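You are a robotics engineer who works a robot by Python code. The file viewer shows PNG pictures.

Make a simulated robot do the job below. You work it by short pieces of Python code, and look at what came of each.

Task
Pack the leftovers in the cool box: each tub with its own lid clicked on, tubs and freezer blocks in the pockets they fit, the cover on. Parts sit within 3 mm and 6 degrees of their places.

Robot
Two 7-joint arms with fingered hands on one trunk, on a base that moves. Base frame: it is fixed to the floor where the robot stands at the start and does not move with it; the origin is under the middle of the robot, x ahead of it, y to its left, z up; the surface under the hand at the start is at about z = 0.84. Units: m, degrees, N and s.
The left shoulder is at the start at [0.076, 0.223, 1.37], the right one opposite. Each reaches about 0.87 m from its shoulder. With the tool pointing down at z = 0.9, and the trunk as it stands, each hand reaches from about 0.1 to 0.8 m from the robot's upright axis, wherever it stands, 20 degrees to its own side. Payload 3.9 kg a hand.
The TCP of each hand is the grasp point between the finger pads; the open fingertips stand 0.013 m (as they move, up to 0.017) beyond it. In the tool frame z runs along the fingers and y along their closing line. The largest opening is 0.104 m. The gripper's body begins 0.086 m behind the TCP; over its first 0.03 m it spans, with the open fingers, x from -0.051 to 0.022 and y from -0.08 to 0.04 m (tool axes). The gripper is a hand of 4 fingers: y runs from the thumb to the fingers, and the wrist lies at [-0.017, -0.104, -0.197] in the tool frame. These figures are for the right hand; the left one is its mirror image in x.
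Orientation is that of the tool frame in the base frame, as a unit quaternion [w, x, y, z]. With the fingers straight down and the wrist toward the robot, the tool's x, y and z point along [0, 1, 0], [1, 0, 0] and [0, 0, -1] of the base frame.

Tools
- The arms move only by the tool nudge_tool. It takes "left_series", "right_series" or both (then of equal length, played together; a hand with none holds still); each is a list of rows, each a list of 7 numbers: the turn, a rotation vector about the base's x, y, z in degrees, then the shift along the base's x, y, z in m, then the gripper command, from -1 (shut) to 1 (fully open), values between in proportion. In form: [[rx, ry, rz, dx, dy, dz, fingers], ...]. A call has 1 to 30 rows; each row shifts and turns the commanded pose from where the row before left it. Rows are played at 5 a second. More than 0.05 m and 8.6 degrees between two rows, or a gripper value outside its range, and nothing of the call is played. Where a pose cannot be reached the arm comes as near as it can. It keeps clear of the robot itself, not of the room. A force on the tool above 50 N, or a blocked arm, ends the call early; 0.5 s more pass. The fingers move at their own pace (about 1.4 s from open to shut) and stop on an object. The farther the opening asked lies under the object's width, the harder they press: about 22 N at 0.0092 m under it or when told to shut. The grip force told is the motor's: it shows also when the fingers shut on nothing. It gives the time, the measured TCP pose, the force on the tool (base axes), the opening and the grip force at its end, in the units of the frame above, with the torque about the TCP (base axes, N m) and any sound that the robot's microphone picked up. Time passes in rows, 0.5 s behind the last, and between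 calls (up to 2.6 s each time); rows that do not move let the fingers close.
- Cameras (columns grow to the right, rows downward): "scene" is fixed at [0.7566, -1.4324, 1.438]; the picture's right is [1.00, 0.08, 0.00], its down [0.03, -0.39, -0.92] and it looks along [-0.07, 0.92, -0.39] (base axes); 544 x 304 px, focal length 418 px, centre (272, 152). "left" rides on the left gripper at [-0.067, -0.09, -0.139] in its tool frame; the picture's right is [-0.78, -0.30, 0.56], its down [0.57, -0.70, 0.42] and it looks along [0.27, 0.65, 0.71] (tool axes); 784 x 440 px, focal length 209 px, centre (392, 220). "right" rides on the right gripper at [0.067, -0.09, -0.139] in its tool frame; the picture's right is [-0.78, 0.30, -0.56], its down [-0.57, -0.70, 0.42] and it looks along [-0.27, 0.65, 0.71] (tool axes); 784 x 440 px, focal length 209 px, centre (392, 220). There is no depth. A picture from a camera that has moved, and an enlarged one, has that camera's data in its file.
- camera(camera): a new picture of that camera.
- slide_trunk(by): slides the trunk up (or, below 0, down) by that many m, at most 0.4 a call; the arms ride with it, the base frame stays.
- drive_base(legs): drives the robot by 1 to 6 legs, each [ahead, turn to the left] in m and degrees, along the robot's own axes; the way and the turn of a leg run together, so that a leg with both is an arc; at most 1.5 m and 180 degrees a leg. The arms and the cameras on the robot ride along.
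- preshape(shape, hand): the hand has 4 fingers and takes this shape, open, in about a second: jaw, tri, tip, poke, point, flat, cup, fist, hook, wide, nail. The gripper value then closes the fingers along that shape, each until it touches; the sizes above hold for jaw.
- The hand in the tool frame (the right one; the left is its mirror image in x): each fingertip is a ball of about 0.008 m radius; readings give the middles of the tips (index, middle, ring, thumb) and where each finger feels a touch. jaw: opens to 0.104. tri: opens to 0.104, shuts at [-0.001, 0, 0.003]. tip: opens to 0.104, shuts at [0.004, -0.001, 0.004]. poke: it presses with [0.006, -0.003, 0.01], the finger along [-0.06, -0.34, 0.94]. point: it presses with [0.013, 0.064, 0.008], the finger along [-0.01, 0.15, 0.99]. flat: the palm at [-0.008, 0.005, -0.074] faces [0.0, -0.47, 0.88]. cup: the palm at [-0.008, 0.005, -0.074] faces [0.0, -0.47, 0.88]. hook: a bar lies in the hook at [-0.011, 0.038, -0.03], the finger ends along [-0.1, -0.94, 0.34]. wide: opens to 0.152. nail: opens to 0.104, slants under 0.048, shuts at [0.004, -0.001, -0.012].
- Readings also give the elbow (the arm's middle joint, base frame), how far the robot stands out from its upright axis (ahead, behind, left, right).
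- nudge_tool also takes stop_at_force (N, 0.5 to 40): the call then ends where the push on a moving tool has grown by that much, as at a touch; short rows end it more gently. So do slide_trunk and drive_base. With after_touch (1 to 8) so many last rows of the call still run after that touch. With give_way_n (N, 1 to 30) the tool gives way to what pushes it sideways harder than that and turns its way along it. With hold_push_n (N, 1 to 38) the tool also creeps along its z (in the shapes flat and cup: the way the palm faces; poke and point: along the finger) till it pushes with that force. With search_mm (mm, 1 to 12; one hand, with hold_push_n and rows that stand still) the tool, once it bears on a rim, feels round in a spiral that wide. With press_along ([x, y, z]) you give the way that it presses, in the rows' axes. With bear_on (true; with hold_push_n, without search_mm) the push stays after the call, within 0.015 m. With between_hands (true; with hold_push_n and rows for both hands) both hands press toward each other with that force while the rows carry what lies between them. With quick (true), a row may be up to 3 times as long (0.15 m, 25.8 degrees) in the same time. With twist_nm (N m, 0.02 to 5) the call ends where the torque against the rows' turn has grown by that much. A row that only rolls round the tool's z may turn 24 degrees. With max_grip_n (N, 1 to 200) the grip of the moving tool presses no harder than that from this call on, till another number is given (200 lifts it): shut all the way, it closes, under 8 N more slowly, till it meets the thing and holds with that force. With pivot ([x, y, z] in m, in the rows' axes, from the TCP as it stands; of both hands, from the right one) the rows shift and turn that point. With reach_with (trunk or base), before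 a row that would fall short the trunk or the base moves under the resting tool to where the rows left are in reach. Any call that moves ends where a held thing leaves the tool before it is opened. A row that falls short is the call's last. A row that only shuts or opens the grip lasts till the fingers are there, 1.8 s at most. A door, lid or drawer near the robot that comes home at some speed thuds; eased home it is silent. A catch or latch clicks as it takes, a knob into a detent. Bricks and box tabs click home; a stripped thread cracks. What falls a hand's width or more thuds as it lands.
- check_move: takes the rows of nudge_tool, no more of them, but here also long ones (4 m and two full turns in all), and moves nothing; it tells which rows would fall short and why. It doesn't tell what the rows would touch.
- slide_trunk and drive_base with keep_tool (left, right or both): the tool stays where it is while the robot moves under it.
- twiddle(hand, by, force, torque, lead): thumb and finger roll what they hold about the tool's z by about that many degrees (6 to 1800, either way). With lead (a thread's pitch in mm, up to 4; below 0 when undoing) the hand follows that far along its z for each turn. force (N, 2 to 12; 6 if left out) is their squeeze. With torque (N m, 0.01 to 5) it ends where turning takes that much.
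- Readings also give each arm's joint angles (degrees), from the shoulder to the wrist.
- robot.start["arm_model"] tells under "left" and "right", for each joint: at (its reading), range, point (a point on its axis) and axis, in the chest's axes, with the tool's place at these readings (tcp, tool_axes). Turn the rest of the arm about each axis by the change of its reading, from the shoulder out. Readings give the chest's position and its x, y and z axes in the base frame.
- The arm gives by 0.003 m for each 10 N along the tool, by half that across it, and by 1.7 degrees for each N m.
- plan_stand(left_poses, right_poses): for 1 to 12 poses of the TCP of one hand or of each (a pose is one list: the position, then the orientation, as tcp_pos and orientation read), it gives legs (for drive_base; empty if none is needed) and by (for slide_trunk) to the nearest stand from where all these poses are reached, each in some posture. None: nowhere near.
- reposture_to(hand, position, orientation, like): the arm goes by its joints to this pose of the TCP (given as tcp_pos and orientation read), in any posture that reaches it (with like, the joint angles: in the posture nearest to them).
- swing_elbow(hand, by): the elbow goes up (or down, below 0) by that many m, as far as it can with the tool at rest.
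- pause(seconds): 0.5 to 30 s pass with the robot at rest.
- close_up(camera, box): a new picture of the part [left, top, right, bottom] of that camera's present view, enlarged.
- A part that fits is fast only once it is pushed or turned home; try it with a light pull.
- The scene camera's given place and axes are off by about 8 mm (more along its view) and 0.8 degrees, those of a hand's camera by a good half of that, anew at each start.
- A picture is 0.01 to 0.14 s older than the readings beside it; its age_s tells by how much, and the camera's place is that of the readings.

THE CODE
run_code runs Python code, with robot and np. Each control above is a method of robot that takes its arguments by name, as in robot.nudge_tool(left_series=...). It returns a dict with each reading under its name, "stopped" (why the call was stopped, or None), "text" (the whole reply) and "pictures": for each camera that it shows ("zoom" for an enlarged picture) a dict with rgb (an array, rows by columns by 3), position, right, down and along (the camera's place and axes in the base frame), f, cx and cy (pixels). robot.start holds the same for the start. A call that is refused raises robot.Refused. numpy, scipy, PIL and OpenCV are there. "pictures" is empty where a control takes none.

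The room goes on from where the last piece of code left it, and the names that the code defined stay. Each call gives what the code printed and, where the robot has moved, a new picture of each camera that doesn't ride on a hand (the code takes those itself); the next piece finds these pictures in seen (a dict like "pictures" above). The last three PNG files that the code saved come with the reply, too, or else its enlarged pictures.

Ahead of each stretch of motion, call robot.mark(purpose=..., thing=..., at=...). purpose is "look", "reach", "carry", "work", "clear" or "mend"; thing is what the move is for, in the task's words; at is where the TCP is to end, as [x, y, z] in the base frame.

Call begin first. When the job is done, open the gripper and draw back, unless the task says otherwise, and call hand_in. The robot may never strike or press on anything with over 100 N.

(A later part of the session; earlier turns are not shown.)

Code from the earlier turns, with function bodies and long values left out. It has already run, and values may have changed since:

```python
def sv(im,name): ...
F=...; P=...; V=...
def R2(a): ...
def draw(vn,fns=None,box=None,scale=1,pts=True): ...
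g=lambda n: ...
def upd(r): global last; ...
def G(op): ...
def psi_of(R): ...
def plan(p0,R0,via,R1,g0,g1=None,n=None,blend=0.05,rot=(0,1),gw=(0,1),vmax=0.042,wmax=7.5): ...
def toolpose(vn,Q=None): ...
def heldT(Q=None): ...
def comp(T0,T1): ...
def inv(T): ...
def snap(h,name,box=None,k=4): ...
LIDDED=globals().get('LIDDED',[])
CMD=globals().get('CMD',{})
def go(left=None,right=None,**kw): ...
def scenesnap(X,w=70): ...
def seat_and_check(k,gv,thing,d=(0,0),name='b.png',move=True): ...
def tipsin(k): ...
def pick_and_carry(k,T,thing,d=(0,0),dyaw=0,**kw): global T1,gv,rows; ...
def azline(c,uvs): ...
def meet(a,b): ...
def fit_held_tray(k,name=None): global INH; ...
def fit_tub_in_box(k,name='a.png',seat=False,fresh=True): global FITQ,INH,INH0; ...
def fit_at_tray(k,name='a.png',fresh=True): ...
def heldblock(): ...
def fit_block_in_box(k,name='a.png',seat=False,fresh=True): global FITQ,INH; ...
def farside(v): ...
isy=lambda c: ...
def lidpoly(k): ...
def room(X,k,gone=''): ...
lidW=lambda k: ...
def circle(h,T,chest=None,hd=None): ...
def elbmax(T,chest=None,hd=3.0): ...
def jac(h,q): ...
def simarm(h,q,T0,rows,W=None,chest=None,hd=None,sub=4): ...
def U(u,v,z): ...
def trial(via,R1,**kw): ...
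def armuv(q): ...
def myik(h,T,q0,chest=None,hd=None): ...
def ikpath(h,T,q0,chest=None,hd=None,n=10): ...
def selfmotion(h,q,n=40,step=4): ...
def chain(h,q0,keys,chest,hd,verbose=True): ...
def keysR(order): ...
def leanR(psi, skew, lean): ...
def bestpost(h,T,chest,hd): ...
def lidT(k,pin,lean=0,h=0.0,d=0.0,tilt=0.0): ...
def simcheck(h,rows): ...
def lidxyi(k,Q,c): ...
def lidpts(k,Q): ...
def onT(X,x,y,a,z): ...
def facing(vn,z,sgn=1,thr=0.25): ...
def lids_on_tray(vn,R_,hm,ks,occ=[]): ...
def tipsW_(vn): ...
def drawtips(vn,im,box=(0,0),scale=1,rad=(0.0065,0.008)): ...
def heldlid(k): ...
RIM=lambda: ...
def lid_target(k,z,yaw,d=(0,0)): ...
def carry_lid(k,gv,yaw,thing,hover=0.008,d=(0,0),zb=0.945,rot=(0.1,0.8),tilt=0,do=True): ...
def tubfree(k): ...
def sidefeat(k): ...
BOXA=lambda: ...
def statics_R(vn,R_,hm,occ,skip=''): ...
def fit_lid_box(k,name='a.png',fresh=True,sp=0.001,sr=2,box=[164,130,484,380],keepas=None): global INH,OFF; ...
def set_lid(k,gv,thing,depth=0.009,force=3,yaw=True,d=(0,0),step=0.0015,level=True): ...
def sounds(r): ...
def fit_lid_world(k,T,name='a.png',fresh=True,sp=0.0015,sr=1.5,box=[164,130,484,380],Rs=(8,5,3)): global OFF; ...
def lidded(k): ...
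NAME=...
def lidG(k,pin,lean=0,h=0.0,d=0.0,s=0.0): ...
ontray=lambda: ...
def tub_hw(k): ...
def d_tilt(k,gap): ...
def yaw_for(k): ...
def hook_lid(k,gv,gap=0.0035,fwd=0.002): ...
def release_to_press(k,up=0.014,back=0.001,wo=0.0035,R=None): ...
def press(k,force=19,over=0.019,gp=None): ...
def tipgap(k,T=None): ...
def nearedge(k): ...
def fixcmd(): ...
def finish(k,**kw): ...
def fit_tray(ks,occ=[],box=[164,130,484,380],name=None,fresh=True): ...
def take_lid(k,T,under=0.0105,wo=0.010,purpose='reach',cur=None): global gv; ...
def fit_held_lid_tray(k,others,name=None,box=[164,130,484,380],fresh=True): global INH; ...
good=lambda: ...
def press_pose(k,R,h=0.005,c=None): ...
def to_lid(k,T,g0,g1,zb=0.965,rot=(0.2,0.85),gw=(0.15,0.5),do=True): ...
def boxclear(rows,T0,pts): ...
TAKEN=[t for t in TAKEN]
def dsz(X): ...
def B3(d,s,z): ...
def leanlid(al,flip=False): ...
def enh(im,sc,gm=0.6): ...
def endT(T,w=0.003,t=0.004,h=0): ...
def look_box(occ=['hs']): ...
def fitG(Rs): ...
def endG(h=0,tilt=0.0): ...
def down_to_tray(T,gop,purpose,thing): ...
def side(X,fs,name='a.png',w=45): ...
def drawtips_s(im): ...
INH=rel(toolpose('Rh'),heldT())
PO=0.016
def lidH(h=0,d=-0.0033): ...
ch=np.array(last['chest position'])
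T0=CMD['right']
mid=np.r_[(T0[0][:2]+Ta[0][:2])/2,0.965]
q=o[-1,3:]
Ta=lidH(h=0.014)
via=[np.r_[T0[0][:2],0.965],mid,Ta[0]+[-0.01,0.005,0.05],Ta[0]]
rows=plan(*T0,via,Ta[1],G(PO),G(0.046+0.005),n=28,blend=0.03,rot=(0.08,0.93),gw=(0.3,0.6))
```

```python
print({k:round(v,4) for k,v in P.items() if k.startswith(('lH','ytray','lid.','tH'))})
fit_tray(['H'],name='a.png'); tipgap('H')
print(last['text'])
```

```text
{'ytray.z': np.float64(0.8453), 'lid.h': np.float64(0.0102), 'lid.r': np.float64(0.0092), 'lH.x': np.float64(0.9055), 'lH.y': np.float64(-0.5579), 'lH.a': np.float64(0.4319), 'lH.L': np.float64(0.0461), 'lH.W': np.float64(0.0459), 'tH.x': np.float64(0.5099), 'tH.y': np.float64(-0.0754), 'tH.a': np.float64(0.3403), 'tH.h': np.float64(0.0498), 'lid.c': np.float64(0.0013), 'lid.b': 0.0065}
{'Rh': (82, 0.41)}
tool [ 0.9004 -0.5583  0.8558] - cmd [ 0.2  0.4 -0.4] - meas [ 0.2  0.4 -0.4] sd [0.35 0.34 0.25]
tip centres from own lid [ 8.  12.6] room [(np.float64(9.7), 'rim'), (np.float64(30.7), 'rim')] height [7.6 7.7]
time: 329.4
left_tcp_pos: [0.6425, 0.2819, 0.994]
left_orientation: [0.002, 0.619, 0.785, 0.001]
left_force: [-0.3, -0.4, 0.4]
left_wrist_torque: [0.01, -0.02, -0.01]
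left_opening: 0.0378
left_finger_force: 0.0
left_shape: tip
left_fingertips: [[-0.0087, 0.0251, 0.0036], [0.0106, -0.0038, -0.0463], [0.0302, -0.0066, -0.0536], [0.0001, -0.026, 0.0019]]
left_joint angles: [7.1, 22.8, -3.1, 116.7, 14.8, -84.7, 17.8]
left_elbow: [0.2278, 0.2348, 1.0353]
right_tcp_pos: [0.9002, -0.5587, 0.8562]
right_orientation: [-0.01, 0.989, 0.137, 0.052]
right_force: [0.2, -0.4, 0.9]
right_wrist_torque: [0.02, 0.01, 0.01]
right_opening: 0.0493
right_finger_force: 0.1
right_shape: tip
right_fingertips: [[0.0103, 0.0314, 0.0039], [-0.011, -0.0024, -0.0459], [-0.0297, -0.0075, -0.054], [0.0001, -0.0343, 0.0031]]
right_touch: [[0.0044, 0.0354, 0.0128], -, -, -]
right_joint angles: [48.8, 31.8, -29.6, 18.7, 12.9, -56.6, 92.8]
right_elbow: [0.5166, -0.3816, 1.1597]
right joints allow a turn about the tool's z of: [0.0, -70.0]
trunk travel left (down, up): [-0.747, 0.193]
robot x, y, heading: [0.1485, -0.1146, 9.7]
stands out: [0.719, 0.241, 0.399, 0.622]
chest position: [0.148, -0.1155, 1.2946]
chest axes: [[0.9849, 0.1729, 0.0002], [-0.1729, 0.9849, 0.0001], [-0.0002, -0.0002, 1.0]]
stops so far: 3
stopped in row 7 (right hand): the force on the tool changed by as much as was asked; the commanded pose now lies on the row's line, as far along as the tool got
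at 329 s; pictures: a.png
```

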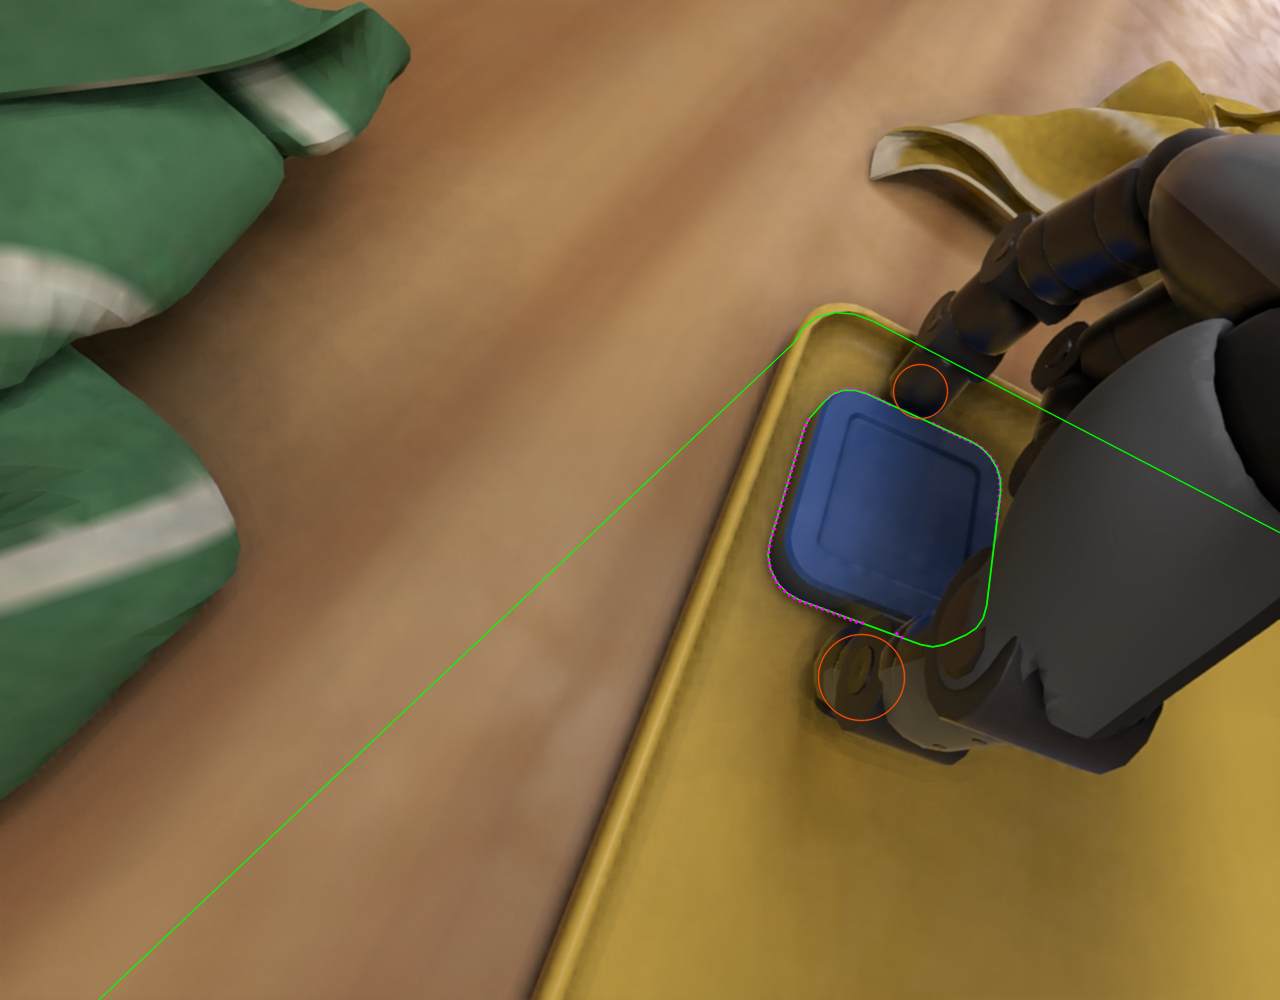

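```python
gv=G(0.0459-0.0095)
robot.mark(purpose='reach',thing=NAME['H'],at=(CMD['right'][0]-[0,0,0.0012]).tolist())
r=go(right=[[0,0,0,0,0,-0.0012,G(0.047)],[0]*6+[gv],[0]*6+[gv]],max_grip_n=20)
TAKEN.append('H')
fit_held_lid_tray('H',[],'b.png')
print(last['right_fingertips'],last.get('right_touch'))
X=(toolpose('Rh')[0]+V['Rh']['tips']@toolpose('Rh')[1].T)[[0,3]]; print('tip heights on lid',((X[:,2]-heldT()[0][2])*1000).round(1))
```

```text
right t=330.6 [ 0.8991 -0.5579  0.858 ] psi -74.20 tilt [0.45 5.97] F [-0.6, 0.2, 2.1] T [-0.02, 0.0, -0.02] open 0.04 grip 9.3 elbow uv [ 0.39  -0.509  1.159] q [48.0, 32.1, -28.9, 20.1, 12.5, -57.2, 92.8]
   > left_mean force: [-0.22, -0.11, 0.11]
   > right_mean force: [0.33, 0.4, 2.65]
   > right_touch: [[0.0082, 0.0244, 0.0052], -, -, [-0.0008, -0.0233, 0.0046]]
   > right joints allow a turn about the tool's z of: [0.0, -70.0]
   meas-cmd mm [-1.1  0.8  3. ]
{'Rh': (75, 0.31)}
held [ 903.7 -556.2  845.3] yaw 26.50 roll -0.05 pitch -0.04 sd [0.86 0.84 0.2  0.26 0.16 0.16]
tool [ 0.8989 -0.557   0.8558] in hand [0.0037 0.0005 0.0109] moved [-1.8  1.7] 1.75
[[0.0092, 0.0275, 0.0044], [-0.0116, -0.0026, -0.0537], [-0.0296, -0.0064, -0.0612], [-0.0011, -0.0281, 0.0033]] [[0.0082, 0.0244, 0.0052], None, None, [-0.0008, -0.0233, 0.0046]]
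tip heights on lid [6.9 7.2]
at 331 s; pictures: scene, b.png
```

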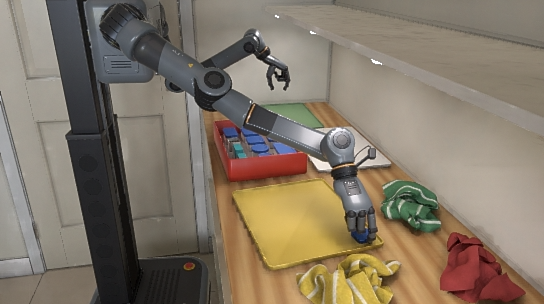

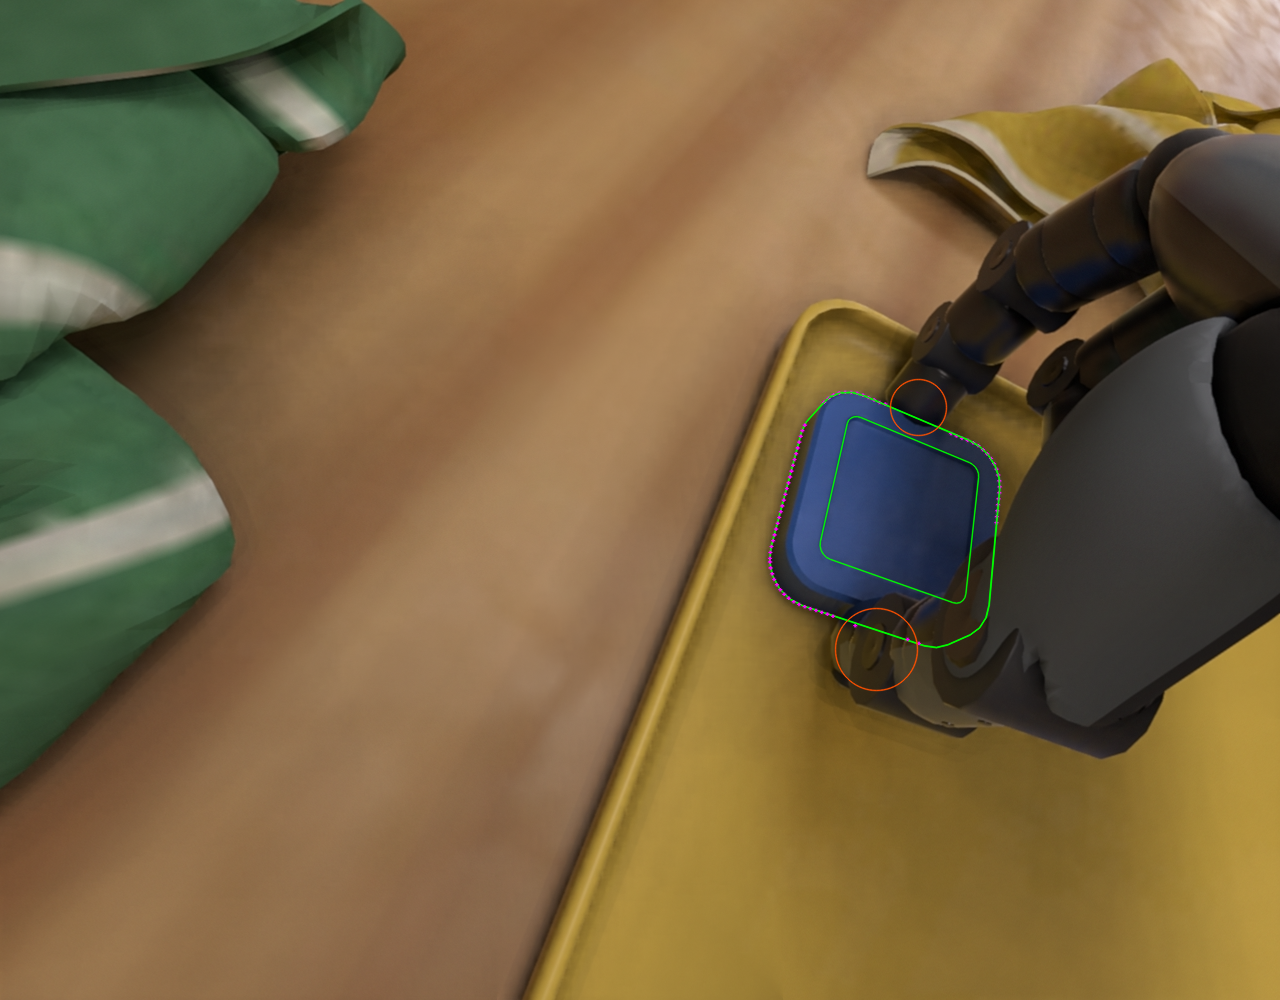

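```python
yH=np.degrees(P['tH.a'])+90
carry_lid('H',gv,yH,NAME['H'],hover=0.011,d=(0.002,0),do=False)
Tl=lid_target('H',RIM()-0.004,yH,(0,0)); T1=comp(Tl,inv(INH)); print(T1[0],psi_of(T1[1]))
X=(T1[0]+V['Rh']['tips']@T1[1].T); print(np.round([dsz(x) for x in X],4))
for k in 'ABCDEFGH': print(k,np.round(dsz(np.r_[g('t'+k),0.9]),4), lidW(k))
```

```text
20 [ 0.512  -0.0795  0.9169] 8.734606518612525
model: elbow u,v,z ranges [ 0.15 -0.58  1.04] [ 0.38 -0.51  1.15] end q [  1.  33. -63. 132. -17. -84.  72.] margin 5.0 j 4
every row is in reach
right fingertips at the last pose, as now bent (base frame): [[0.538, -0.065, 0.913], [0.511, -0.095, 0.969], [0.51, -0.115, 0.974], [0.484, -0.084, 0.914]]
[ 0.5102 -0.0802  0.9019] 8.734606518612525
[[[-0.0466  0.0295  0.8983]]

 [[-0.0807  0.0085  0.9541]]

 [[-0.0877 -0.0092  0.9597]]

 [[-0.1031  0.0292  0.8986]]]
A [[0.0752 0.0752 0.9   ]] 0.059255089658392365
B [[ 0.0764 -0.0943  0.9   ]] 0.05901866898815097
C [[-0.0008  0.1126  0.9   ]] 0.05917815317245615
D [[-0.0013  0.0156  0.9   ]] 0.059289539547544026
E [[-0.0013 -0.0628  0.9   ]] 0.05892611986817962
F [[-0.0001 -0.1326  0.9   ]] 0.04590759911508577
G [[-0.0744  0.1144  0.9   ]] 0.04598037904234128
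H [[-0.074   0.0296  0.9   ]] 0.04586158092055337
at 331 s; pictures: scene
```

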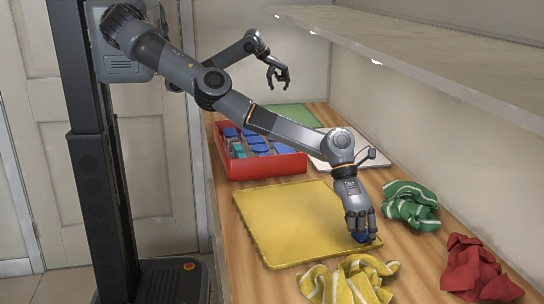

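```python
r=carry_lid('H',gv,yH,NAME['H'],hover=0.011,d=(0.002,0))
print(last['right_fingertips'],last.get('right_touch'))
fit_lid_box('H')
```

```text
20 [ 0.512  -0.0795  0.9169] 8.734606518612525
model: elbow u,v,z ranges [ 0.15 -0.58  1.04] [ 0.38 -0.51  1.15] end q [  1.  33. -63. 132. -17. -84.  72.] margin 5.0 j 4
every row is in reach
right fingertips at the last pose, as now bent (base frame): [[0.538, -0.065, 0.913], [0.511, -0.095, 0.969], [0.51, -0.115, 0.974], [0.484, -0.084, 0.914]]
right t=335.1 [ 0.5099 -0.0788  0.9157] psi 8.86 tilt [0.28 5.79] F [-0.6, -0.4, 0.0] T [0.0, 0.04, 0.01] open 0.0413 grip 10.3 elbow uv [ 0.165 -0.513  1.034] q [0.6, 32.1, -62.9, 131.1, -17.8, -84.2, 71.1]
   > right_touch: [[0.0081, 0.0232, 0.0038], -, -, [0.002, -0.0238, 0.0024]]
   > right joints allow a turn about the tool's z of: [60.0, -350.0]
   meas-cmd mm [-2.1  0.7 -1.2]
[[0.0092, 0.0275, 0.0044], [-0.0115, -0.0016, -0.0564], [-0.0302, -0.0043, -0.0637], [0.0015, -0.0292, 0.0028]] [[0.0081, 0.0232, 0.0038], None, None, [0.002, -0.0238, 0.0024]]
{'Rh': (269, 0.3), 'Sh': (52, 0.26)}
held [510.4 -74.  904.1] yaw 107.29 roll -0.34 pitch 0.18 sd [0.13 0.12 0.13 0.33 0.34 0.34]
in hand [0.0047 0.0006 0.0119] tool [ 0.5108 -0.0799  0.9155] -cmd [-1.3 -0.4 -1.4]
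off tub (depth,side) mm [0.94 1.1 ] yaw -2.21 bottom over rim 8.7 far edge up 0.33 left edge up -0.20 deg
at 335 s; pictures: scene, a.png
```

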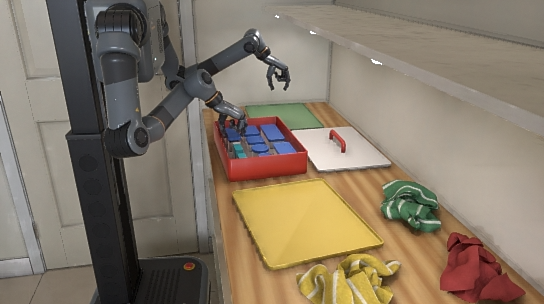

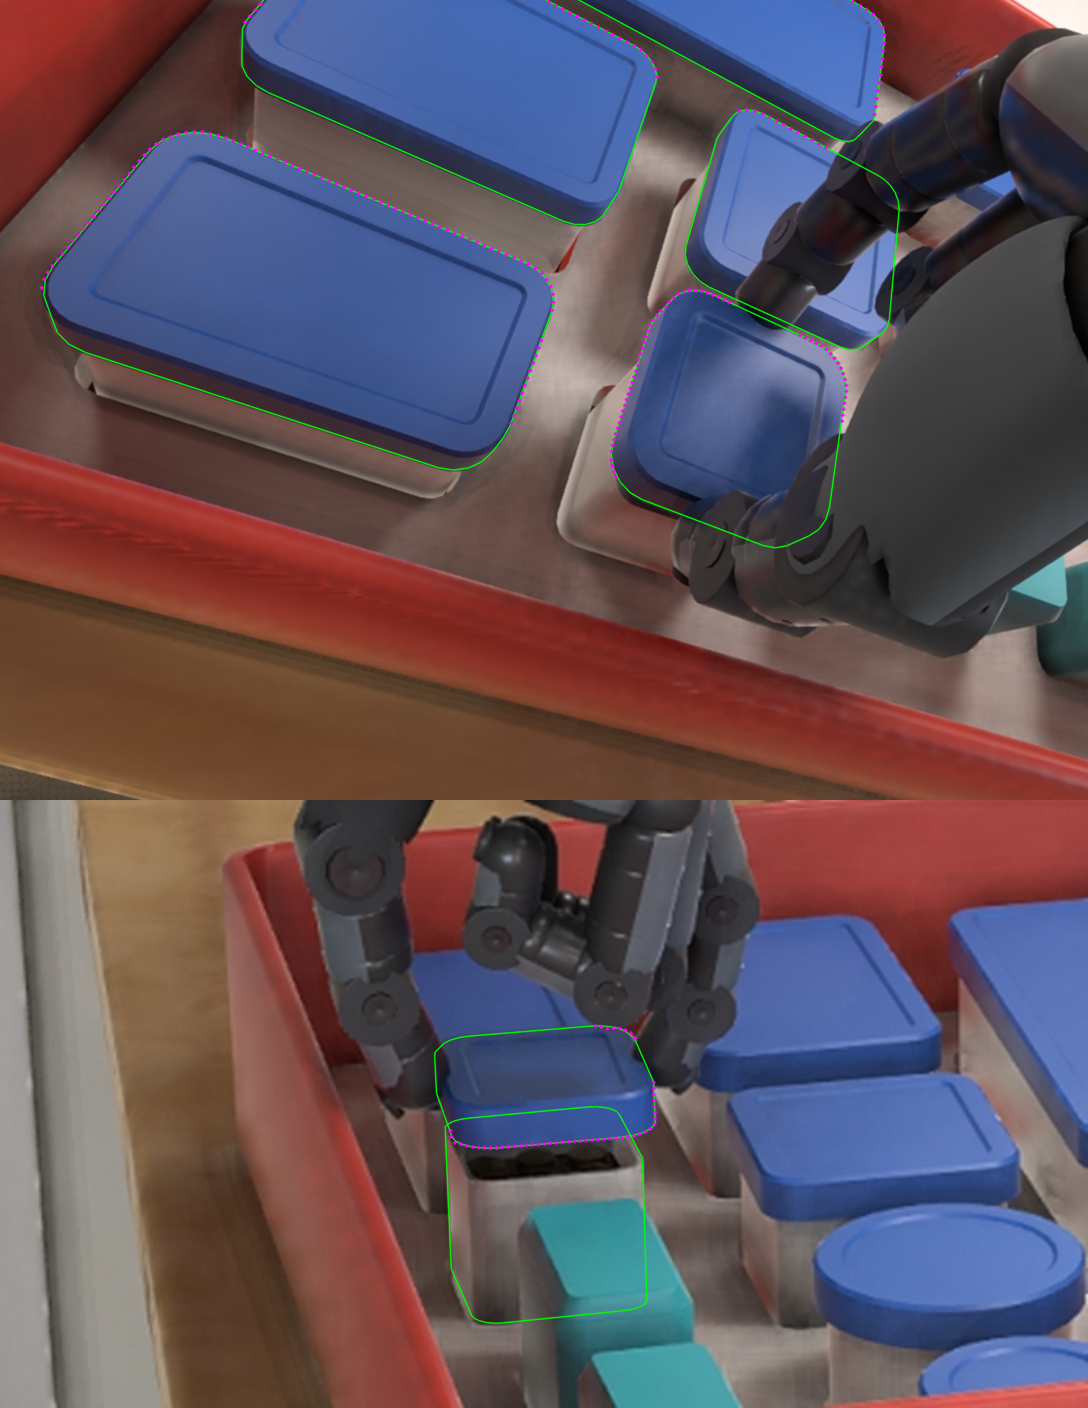

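```python
r=set_lid('H',gv,NAME['H'],depth=0.008,step=0.0017)
fit_lid_box('H')
```

```text
corr [0.07 0.38 2.21] [-0.2 -1.3 -5.2]
right t=337.0 [ 0.5111 -0.0795  0.9002] psi 10.93 tilt [0.81 6.02] F [-0.6, -0.5, 0.9] T [0.01, 0.0, 0.0] open 0.0411 grip 10.8 elbow uv [ 0.161 -0.518  1.04 ] q [0.2, 33.4, -62.6, 129.4, -16.7, -80.0, 70.4]
   > right_touch: [[0.0082, 0.0234, 0.0041], -, -, [0.0, -0.0237, 0.0029]]
   > right joints allow a turn about the tool's z of: [60.0, -340.0]
   meas-cmd mm [-0.7  1.4 -0. ]
{'Rh': (237, 0.27), 'Sh': (31, 0.23)}
held [511.4 -75.1 889.4] yaw 111.70 roll 0.21 pitch 0.73 sd [0.13 0.14 0.16 0.33 0.31 0.43]
in hand [0.0036 0.0007 0.0111] tool [ 0.5117 -0.0799  0.9   ] -cmd [-0.1  1.  -0.2]
off tub (depth,side) mm [ 1.5  -0.26] yaw 2.20 bottom over rim -6.1 far edge up -0.17 left edge up -0.74 deg
at 337 s; pictures: scene, a.png
```

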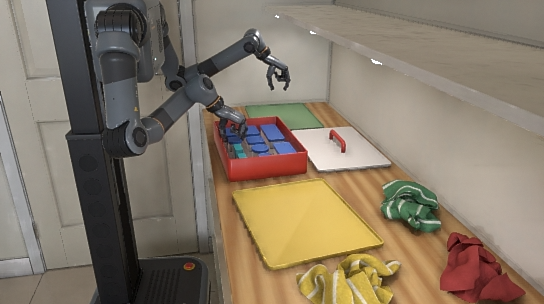

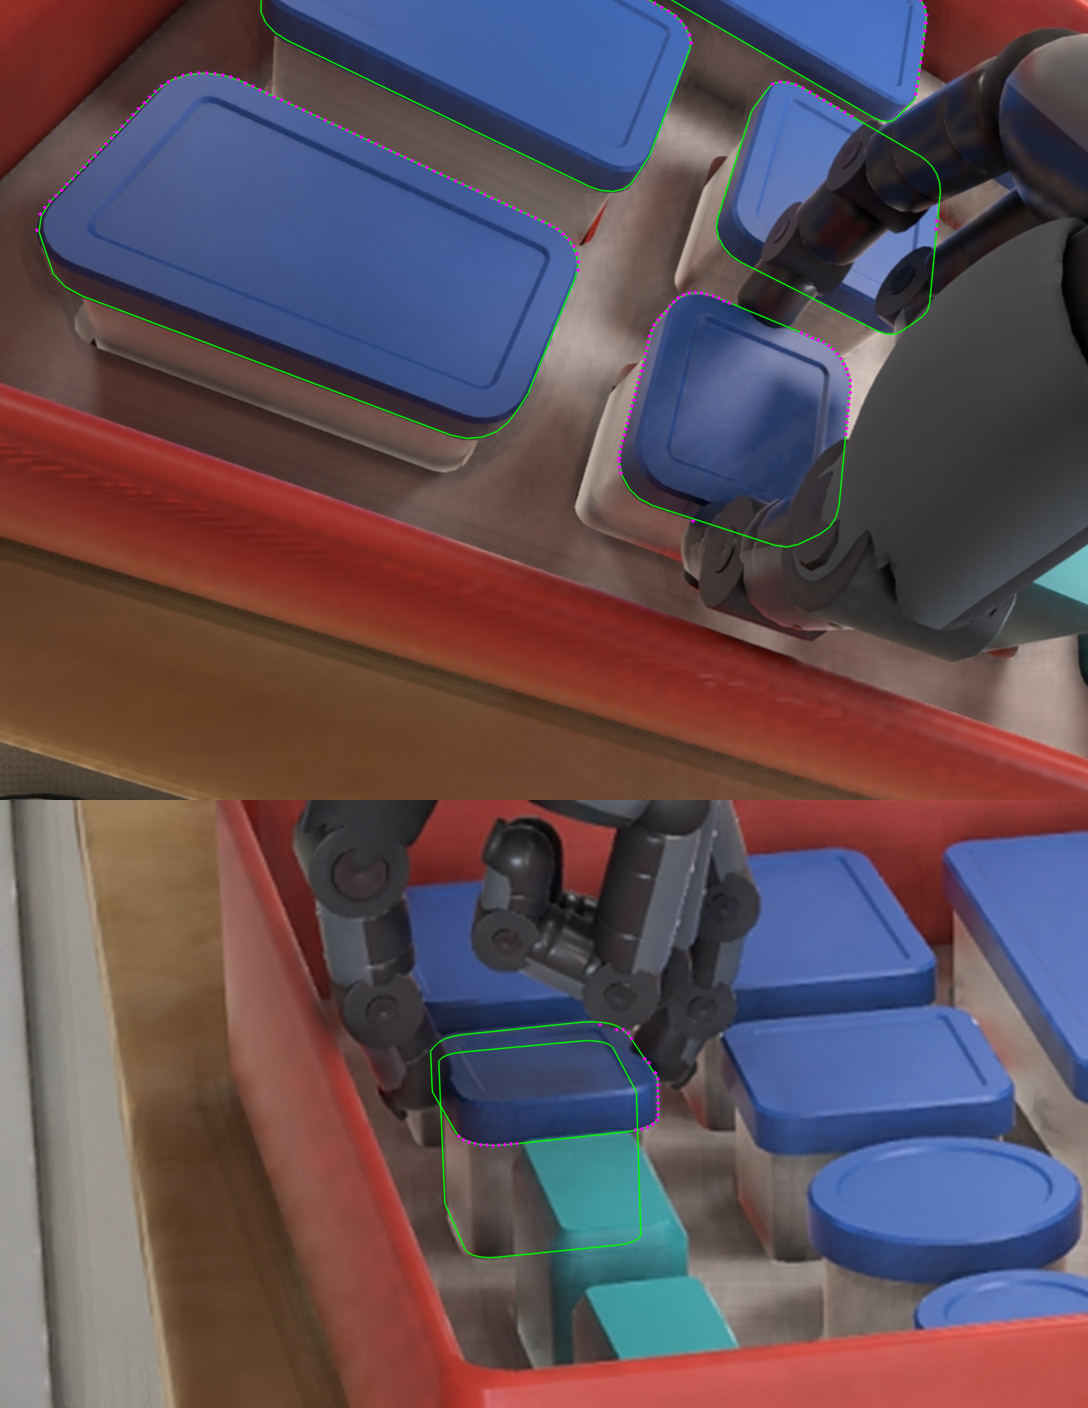

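```python
PO=0.007
res=finish('H',up=0.014,back=0,wo=0.003); print(res,LIDDED)
```

```text
right t=339.7 [ 0.5132 -0.0805  0.9151] psi 10.87 tilt [ 0.09 -0.07] F [-0.8, -0.2, -0.1] T [-0.01, 0.0, 0.01] open 0.0088 grip 7.0 elbow uv [ 0.184 -0.505  1.033] q [4.3, 30.6, -64.9, 129.3, -18.0, -89.1, 68.1]
   > right joints allow a turn about the tool's z of: [60.0, -290.0]
   meas-cmd mm [-0.9  1.1 -1.2]
{'Rh': (268, 0.28), 'Sh': (40, 0.3)}
held [511.8 -74.8 889.5] yaw 111.10 roll -0.27 pitch 0.23 sd [0.11 0.1  0.12 0.32 0.36 0.39]
tool [ 0.5146 -0.0807  0.9151] -cmd [ 0.5  1.  -1.2]
off tub (depth,side) mm [ 1.95 -0.11] yaw 1.60 bottom over rim -5.94 far edge up 0.28 left edge up -0.22 deg
right t=342.2 [ 0.5148 -0.0802  0.9114] psi 10.96 tilt [0.07 0.09] F [0.5, 0.3, 2.5] T [0.01, -0.03, -0.02] open 0.007 grip 0.1 elbow uv [ 0.179 -0.506  1.032] q [3.9, 30.5, -64.8, 128.5, -18.3, -88.0, 68.2]
   > right_touch: [[0.0116, 0.0109, 0.013], -, -, [0.0028, -0.0152, 0.0135]]
   > right joints allow a turn about the tool's z of: [60.0, -290.0]
   > heard: snap
   > stopped in row 10 (right hand): the force on the tool changed by as much as was asked; the commanded pose now lies on the row's line, as far along as the tool got
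['heard: snap'] [[0.0083, 0.0108, 0.0026], [-0.0108, -0.0039, -0.0448], [-0.0301, -0.007, -0.0545], [-0.0006, -0.0126, 0.0025]]
{'Rh': (271, 0.31), 'Sh': (34, 0.31)}
held [511.5 -74.9 888.4] yaw 111.13 roll -0.27 pitch -0.06 sd [0.1  0.11 0.13 0.34 0.33 0.38]
tool [ 0.5153 -0.0798  0.9095] -cmd [ 0.5  0.4 -1.9]
off tub (depth,side) mm [ 1.64 -0.11] yaw 1.63 bottom over rim -7.06 far edge up 0.27 left edge up 0.07 deg
True ['E', 'A', 'B', 'C', 'D', 'F', 'G', 'H']
at 342 s; pictures: scene, b.png, a.png
```

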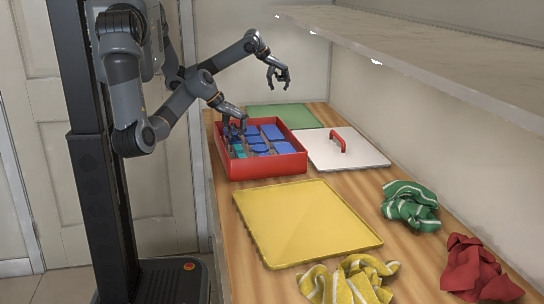

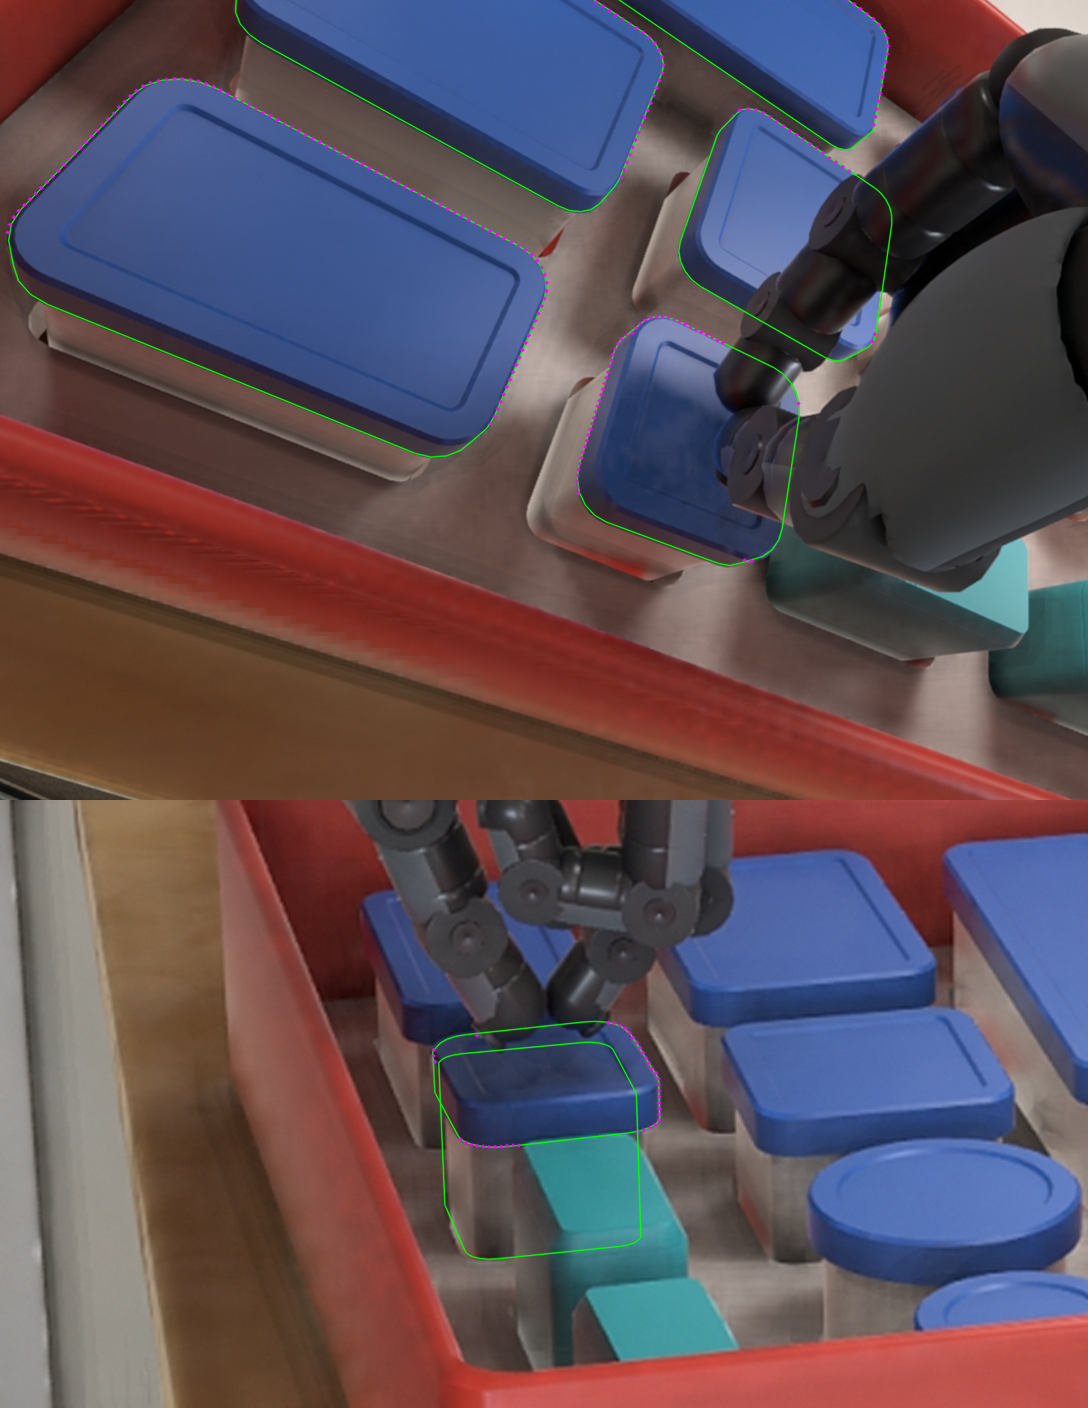

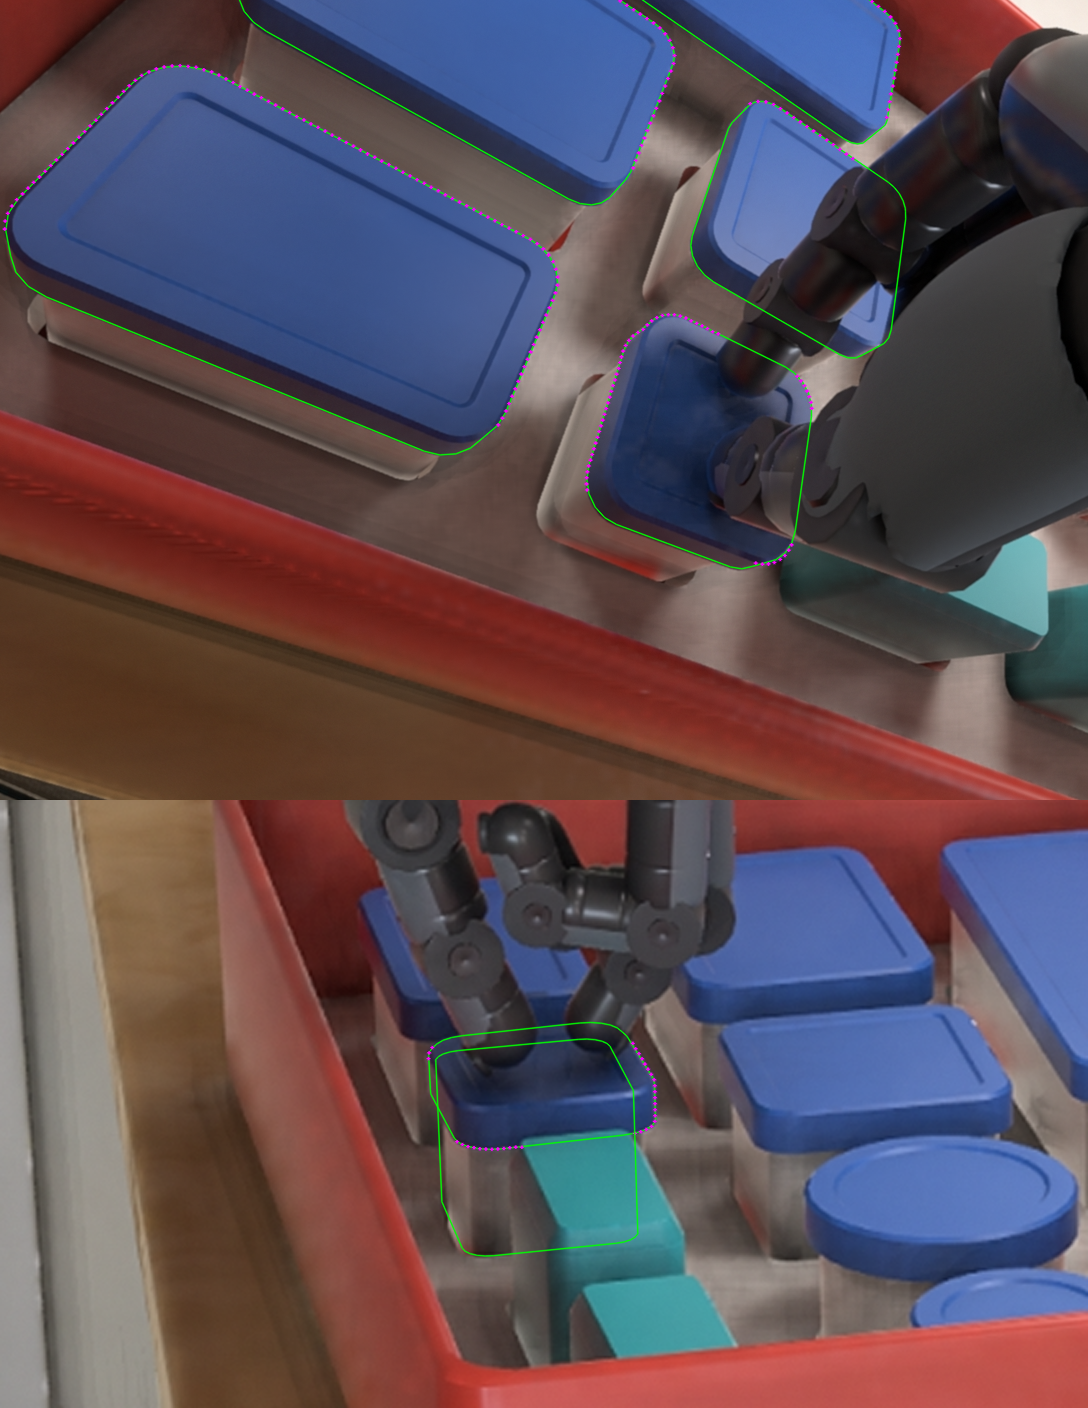

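```python
print(sorted(set(k.split('.')[0] for k in P)))
print(list(F.keys()))
for k in 'ABCDEFGH':
    for pre in ('p',):
        if f'{pre}{k}.x' in P: print(k,'tub-pocket',((g('t'+k)-g(pre+k))@R2(BOXA())*1000).round(1), 'yaw',round((np.degrees(P[f't{k}.a']-P['box.a'])+45)%90-45,1))
print({k:round(float(v),4) for k,v in P.items() if k.startswith(('box','cov','ins'))})
L=robot.camera(camera='left')['pictures']['left']
from PIL import Image
Image.fromarray(L['rgb']).resize((1568,880),Image.LANCZOS).save('a.png')
S=robot.close_up(camera='scene',box=[200,100,400,200])['pictures']['zoom']; Image.fromarray(S['rgb']).save('b.png'); print(S['rgb'].shape)
```

```text
['L0', 'L2', 'L3', 'L4', 'L5', 'L6', 'L7', 'L8', 'L8b', 'L9', 'Lh', 'R0', 'R2', 'R3', 'R4', 'R5', 'R6', 'Rh', 'Rh2', 'bl', 'box', 'cA', 'cB', 'cC', 'cD', 'cE', 'cF', 'cG', 'cH', 'cl', 'flo', 'gtray', 'h', 'ins', 'lA', 'lB', 'lC', 'lD', 'lE', 'lF', 'lG', 'lH', 'left', 'lid', 'pA', 'pB', 'pC', 'pD', 'pE', 'pF', 'pG', 'pH', 'pI', 'pJ', 'pk', 'right', 'scene', 'tA', 'tB', 'tC', 'tD', 'tE', 'tF', 'tG', 'tH', 'tI', 'tJ', 'tab', 'th', 'tip', 'tub', 'yt', 'ytray']
['pA', 'pB', 'pC', 'pD', 'pG', 'pH', 'pI', 'pJ', 'pE', 'pF', 'lA', 'lB', 'lC', 'lD', 'lE', 'lF', 'lG', 'lH', 'tA', 'sA', 'tB', 'sB', 'tC', 'sC', 'tD', 'sD', 'tE', 'sE', 'tF', 'sF', 'tG', 'sG', 'tH', 'sH', 'ins', 'rimi', 'boxs', 'tAo', 'tBo', 'tCo', 'tDo', 'tEo', 'tFo', 'tGo', 'tHo', 'hr', 'hro', 'hs', 'fB', 'fC', 'fD', 'fE', 'sI', 'sJ', 'hi', 'iA', 'iB', 'iC', 'iD', 'iE', 'iF', 'iG', 'iH', 'wallR', 'yto', 'rA', 'rB', 'rC', 'rD', 'rE', 'rF', 'rG', 'rH', 'bA', 'bB', 'bC', 'bD', 'bE', 'bF', 'bG', 'bH', 'ht', 'hb', 'uA', 'uB', 'uC', 'uD', 'uE', 'uF', 'uG', 'uH', 'cE', 'hs2', 'cA', 'cB', 'cC', 'nA', 'nB', 'nC', 'nD', 'nE', 'nF', 'nG', 'nH', 'cD', 'cF', 'cG', 'cH']
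A tub-pocket [-0.1  0. ] yaw -0.3
B tub-pocket [1.1 0.5] yaw -0.9
C tub-pocket [-0.1  0.5] yaw 0.3
D tub-pocket [-0.7 -1.5] yaw -0.3
E tub-pocket [-0.6 -1. ] yaw -19.1
F tub-pocket [0.6 1.4] yaw -19.6
G tub-pocket [-0.7 -0.8] yaw 0.0
H tub-pocket [-0.3 -0.6] yaw 0.5
{'ins.z': 0.8612, 'box.a': 1.9029, 'box.x': 0.5895, 'box.y': -0.0792, 'box.L': 0.3593, 'box.W': 0.244, 'box.r': 0.0068, 'box.zt': 0.918, 'box.t': 0.0058}
(304, 544, 3)
at 342 s; pictures: a.png, b.png
```

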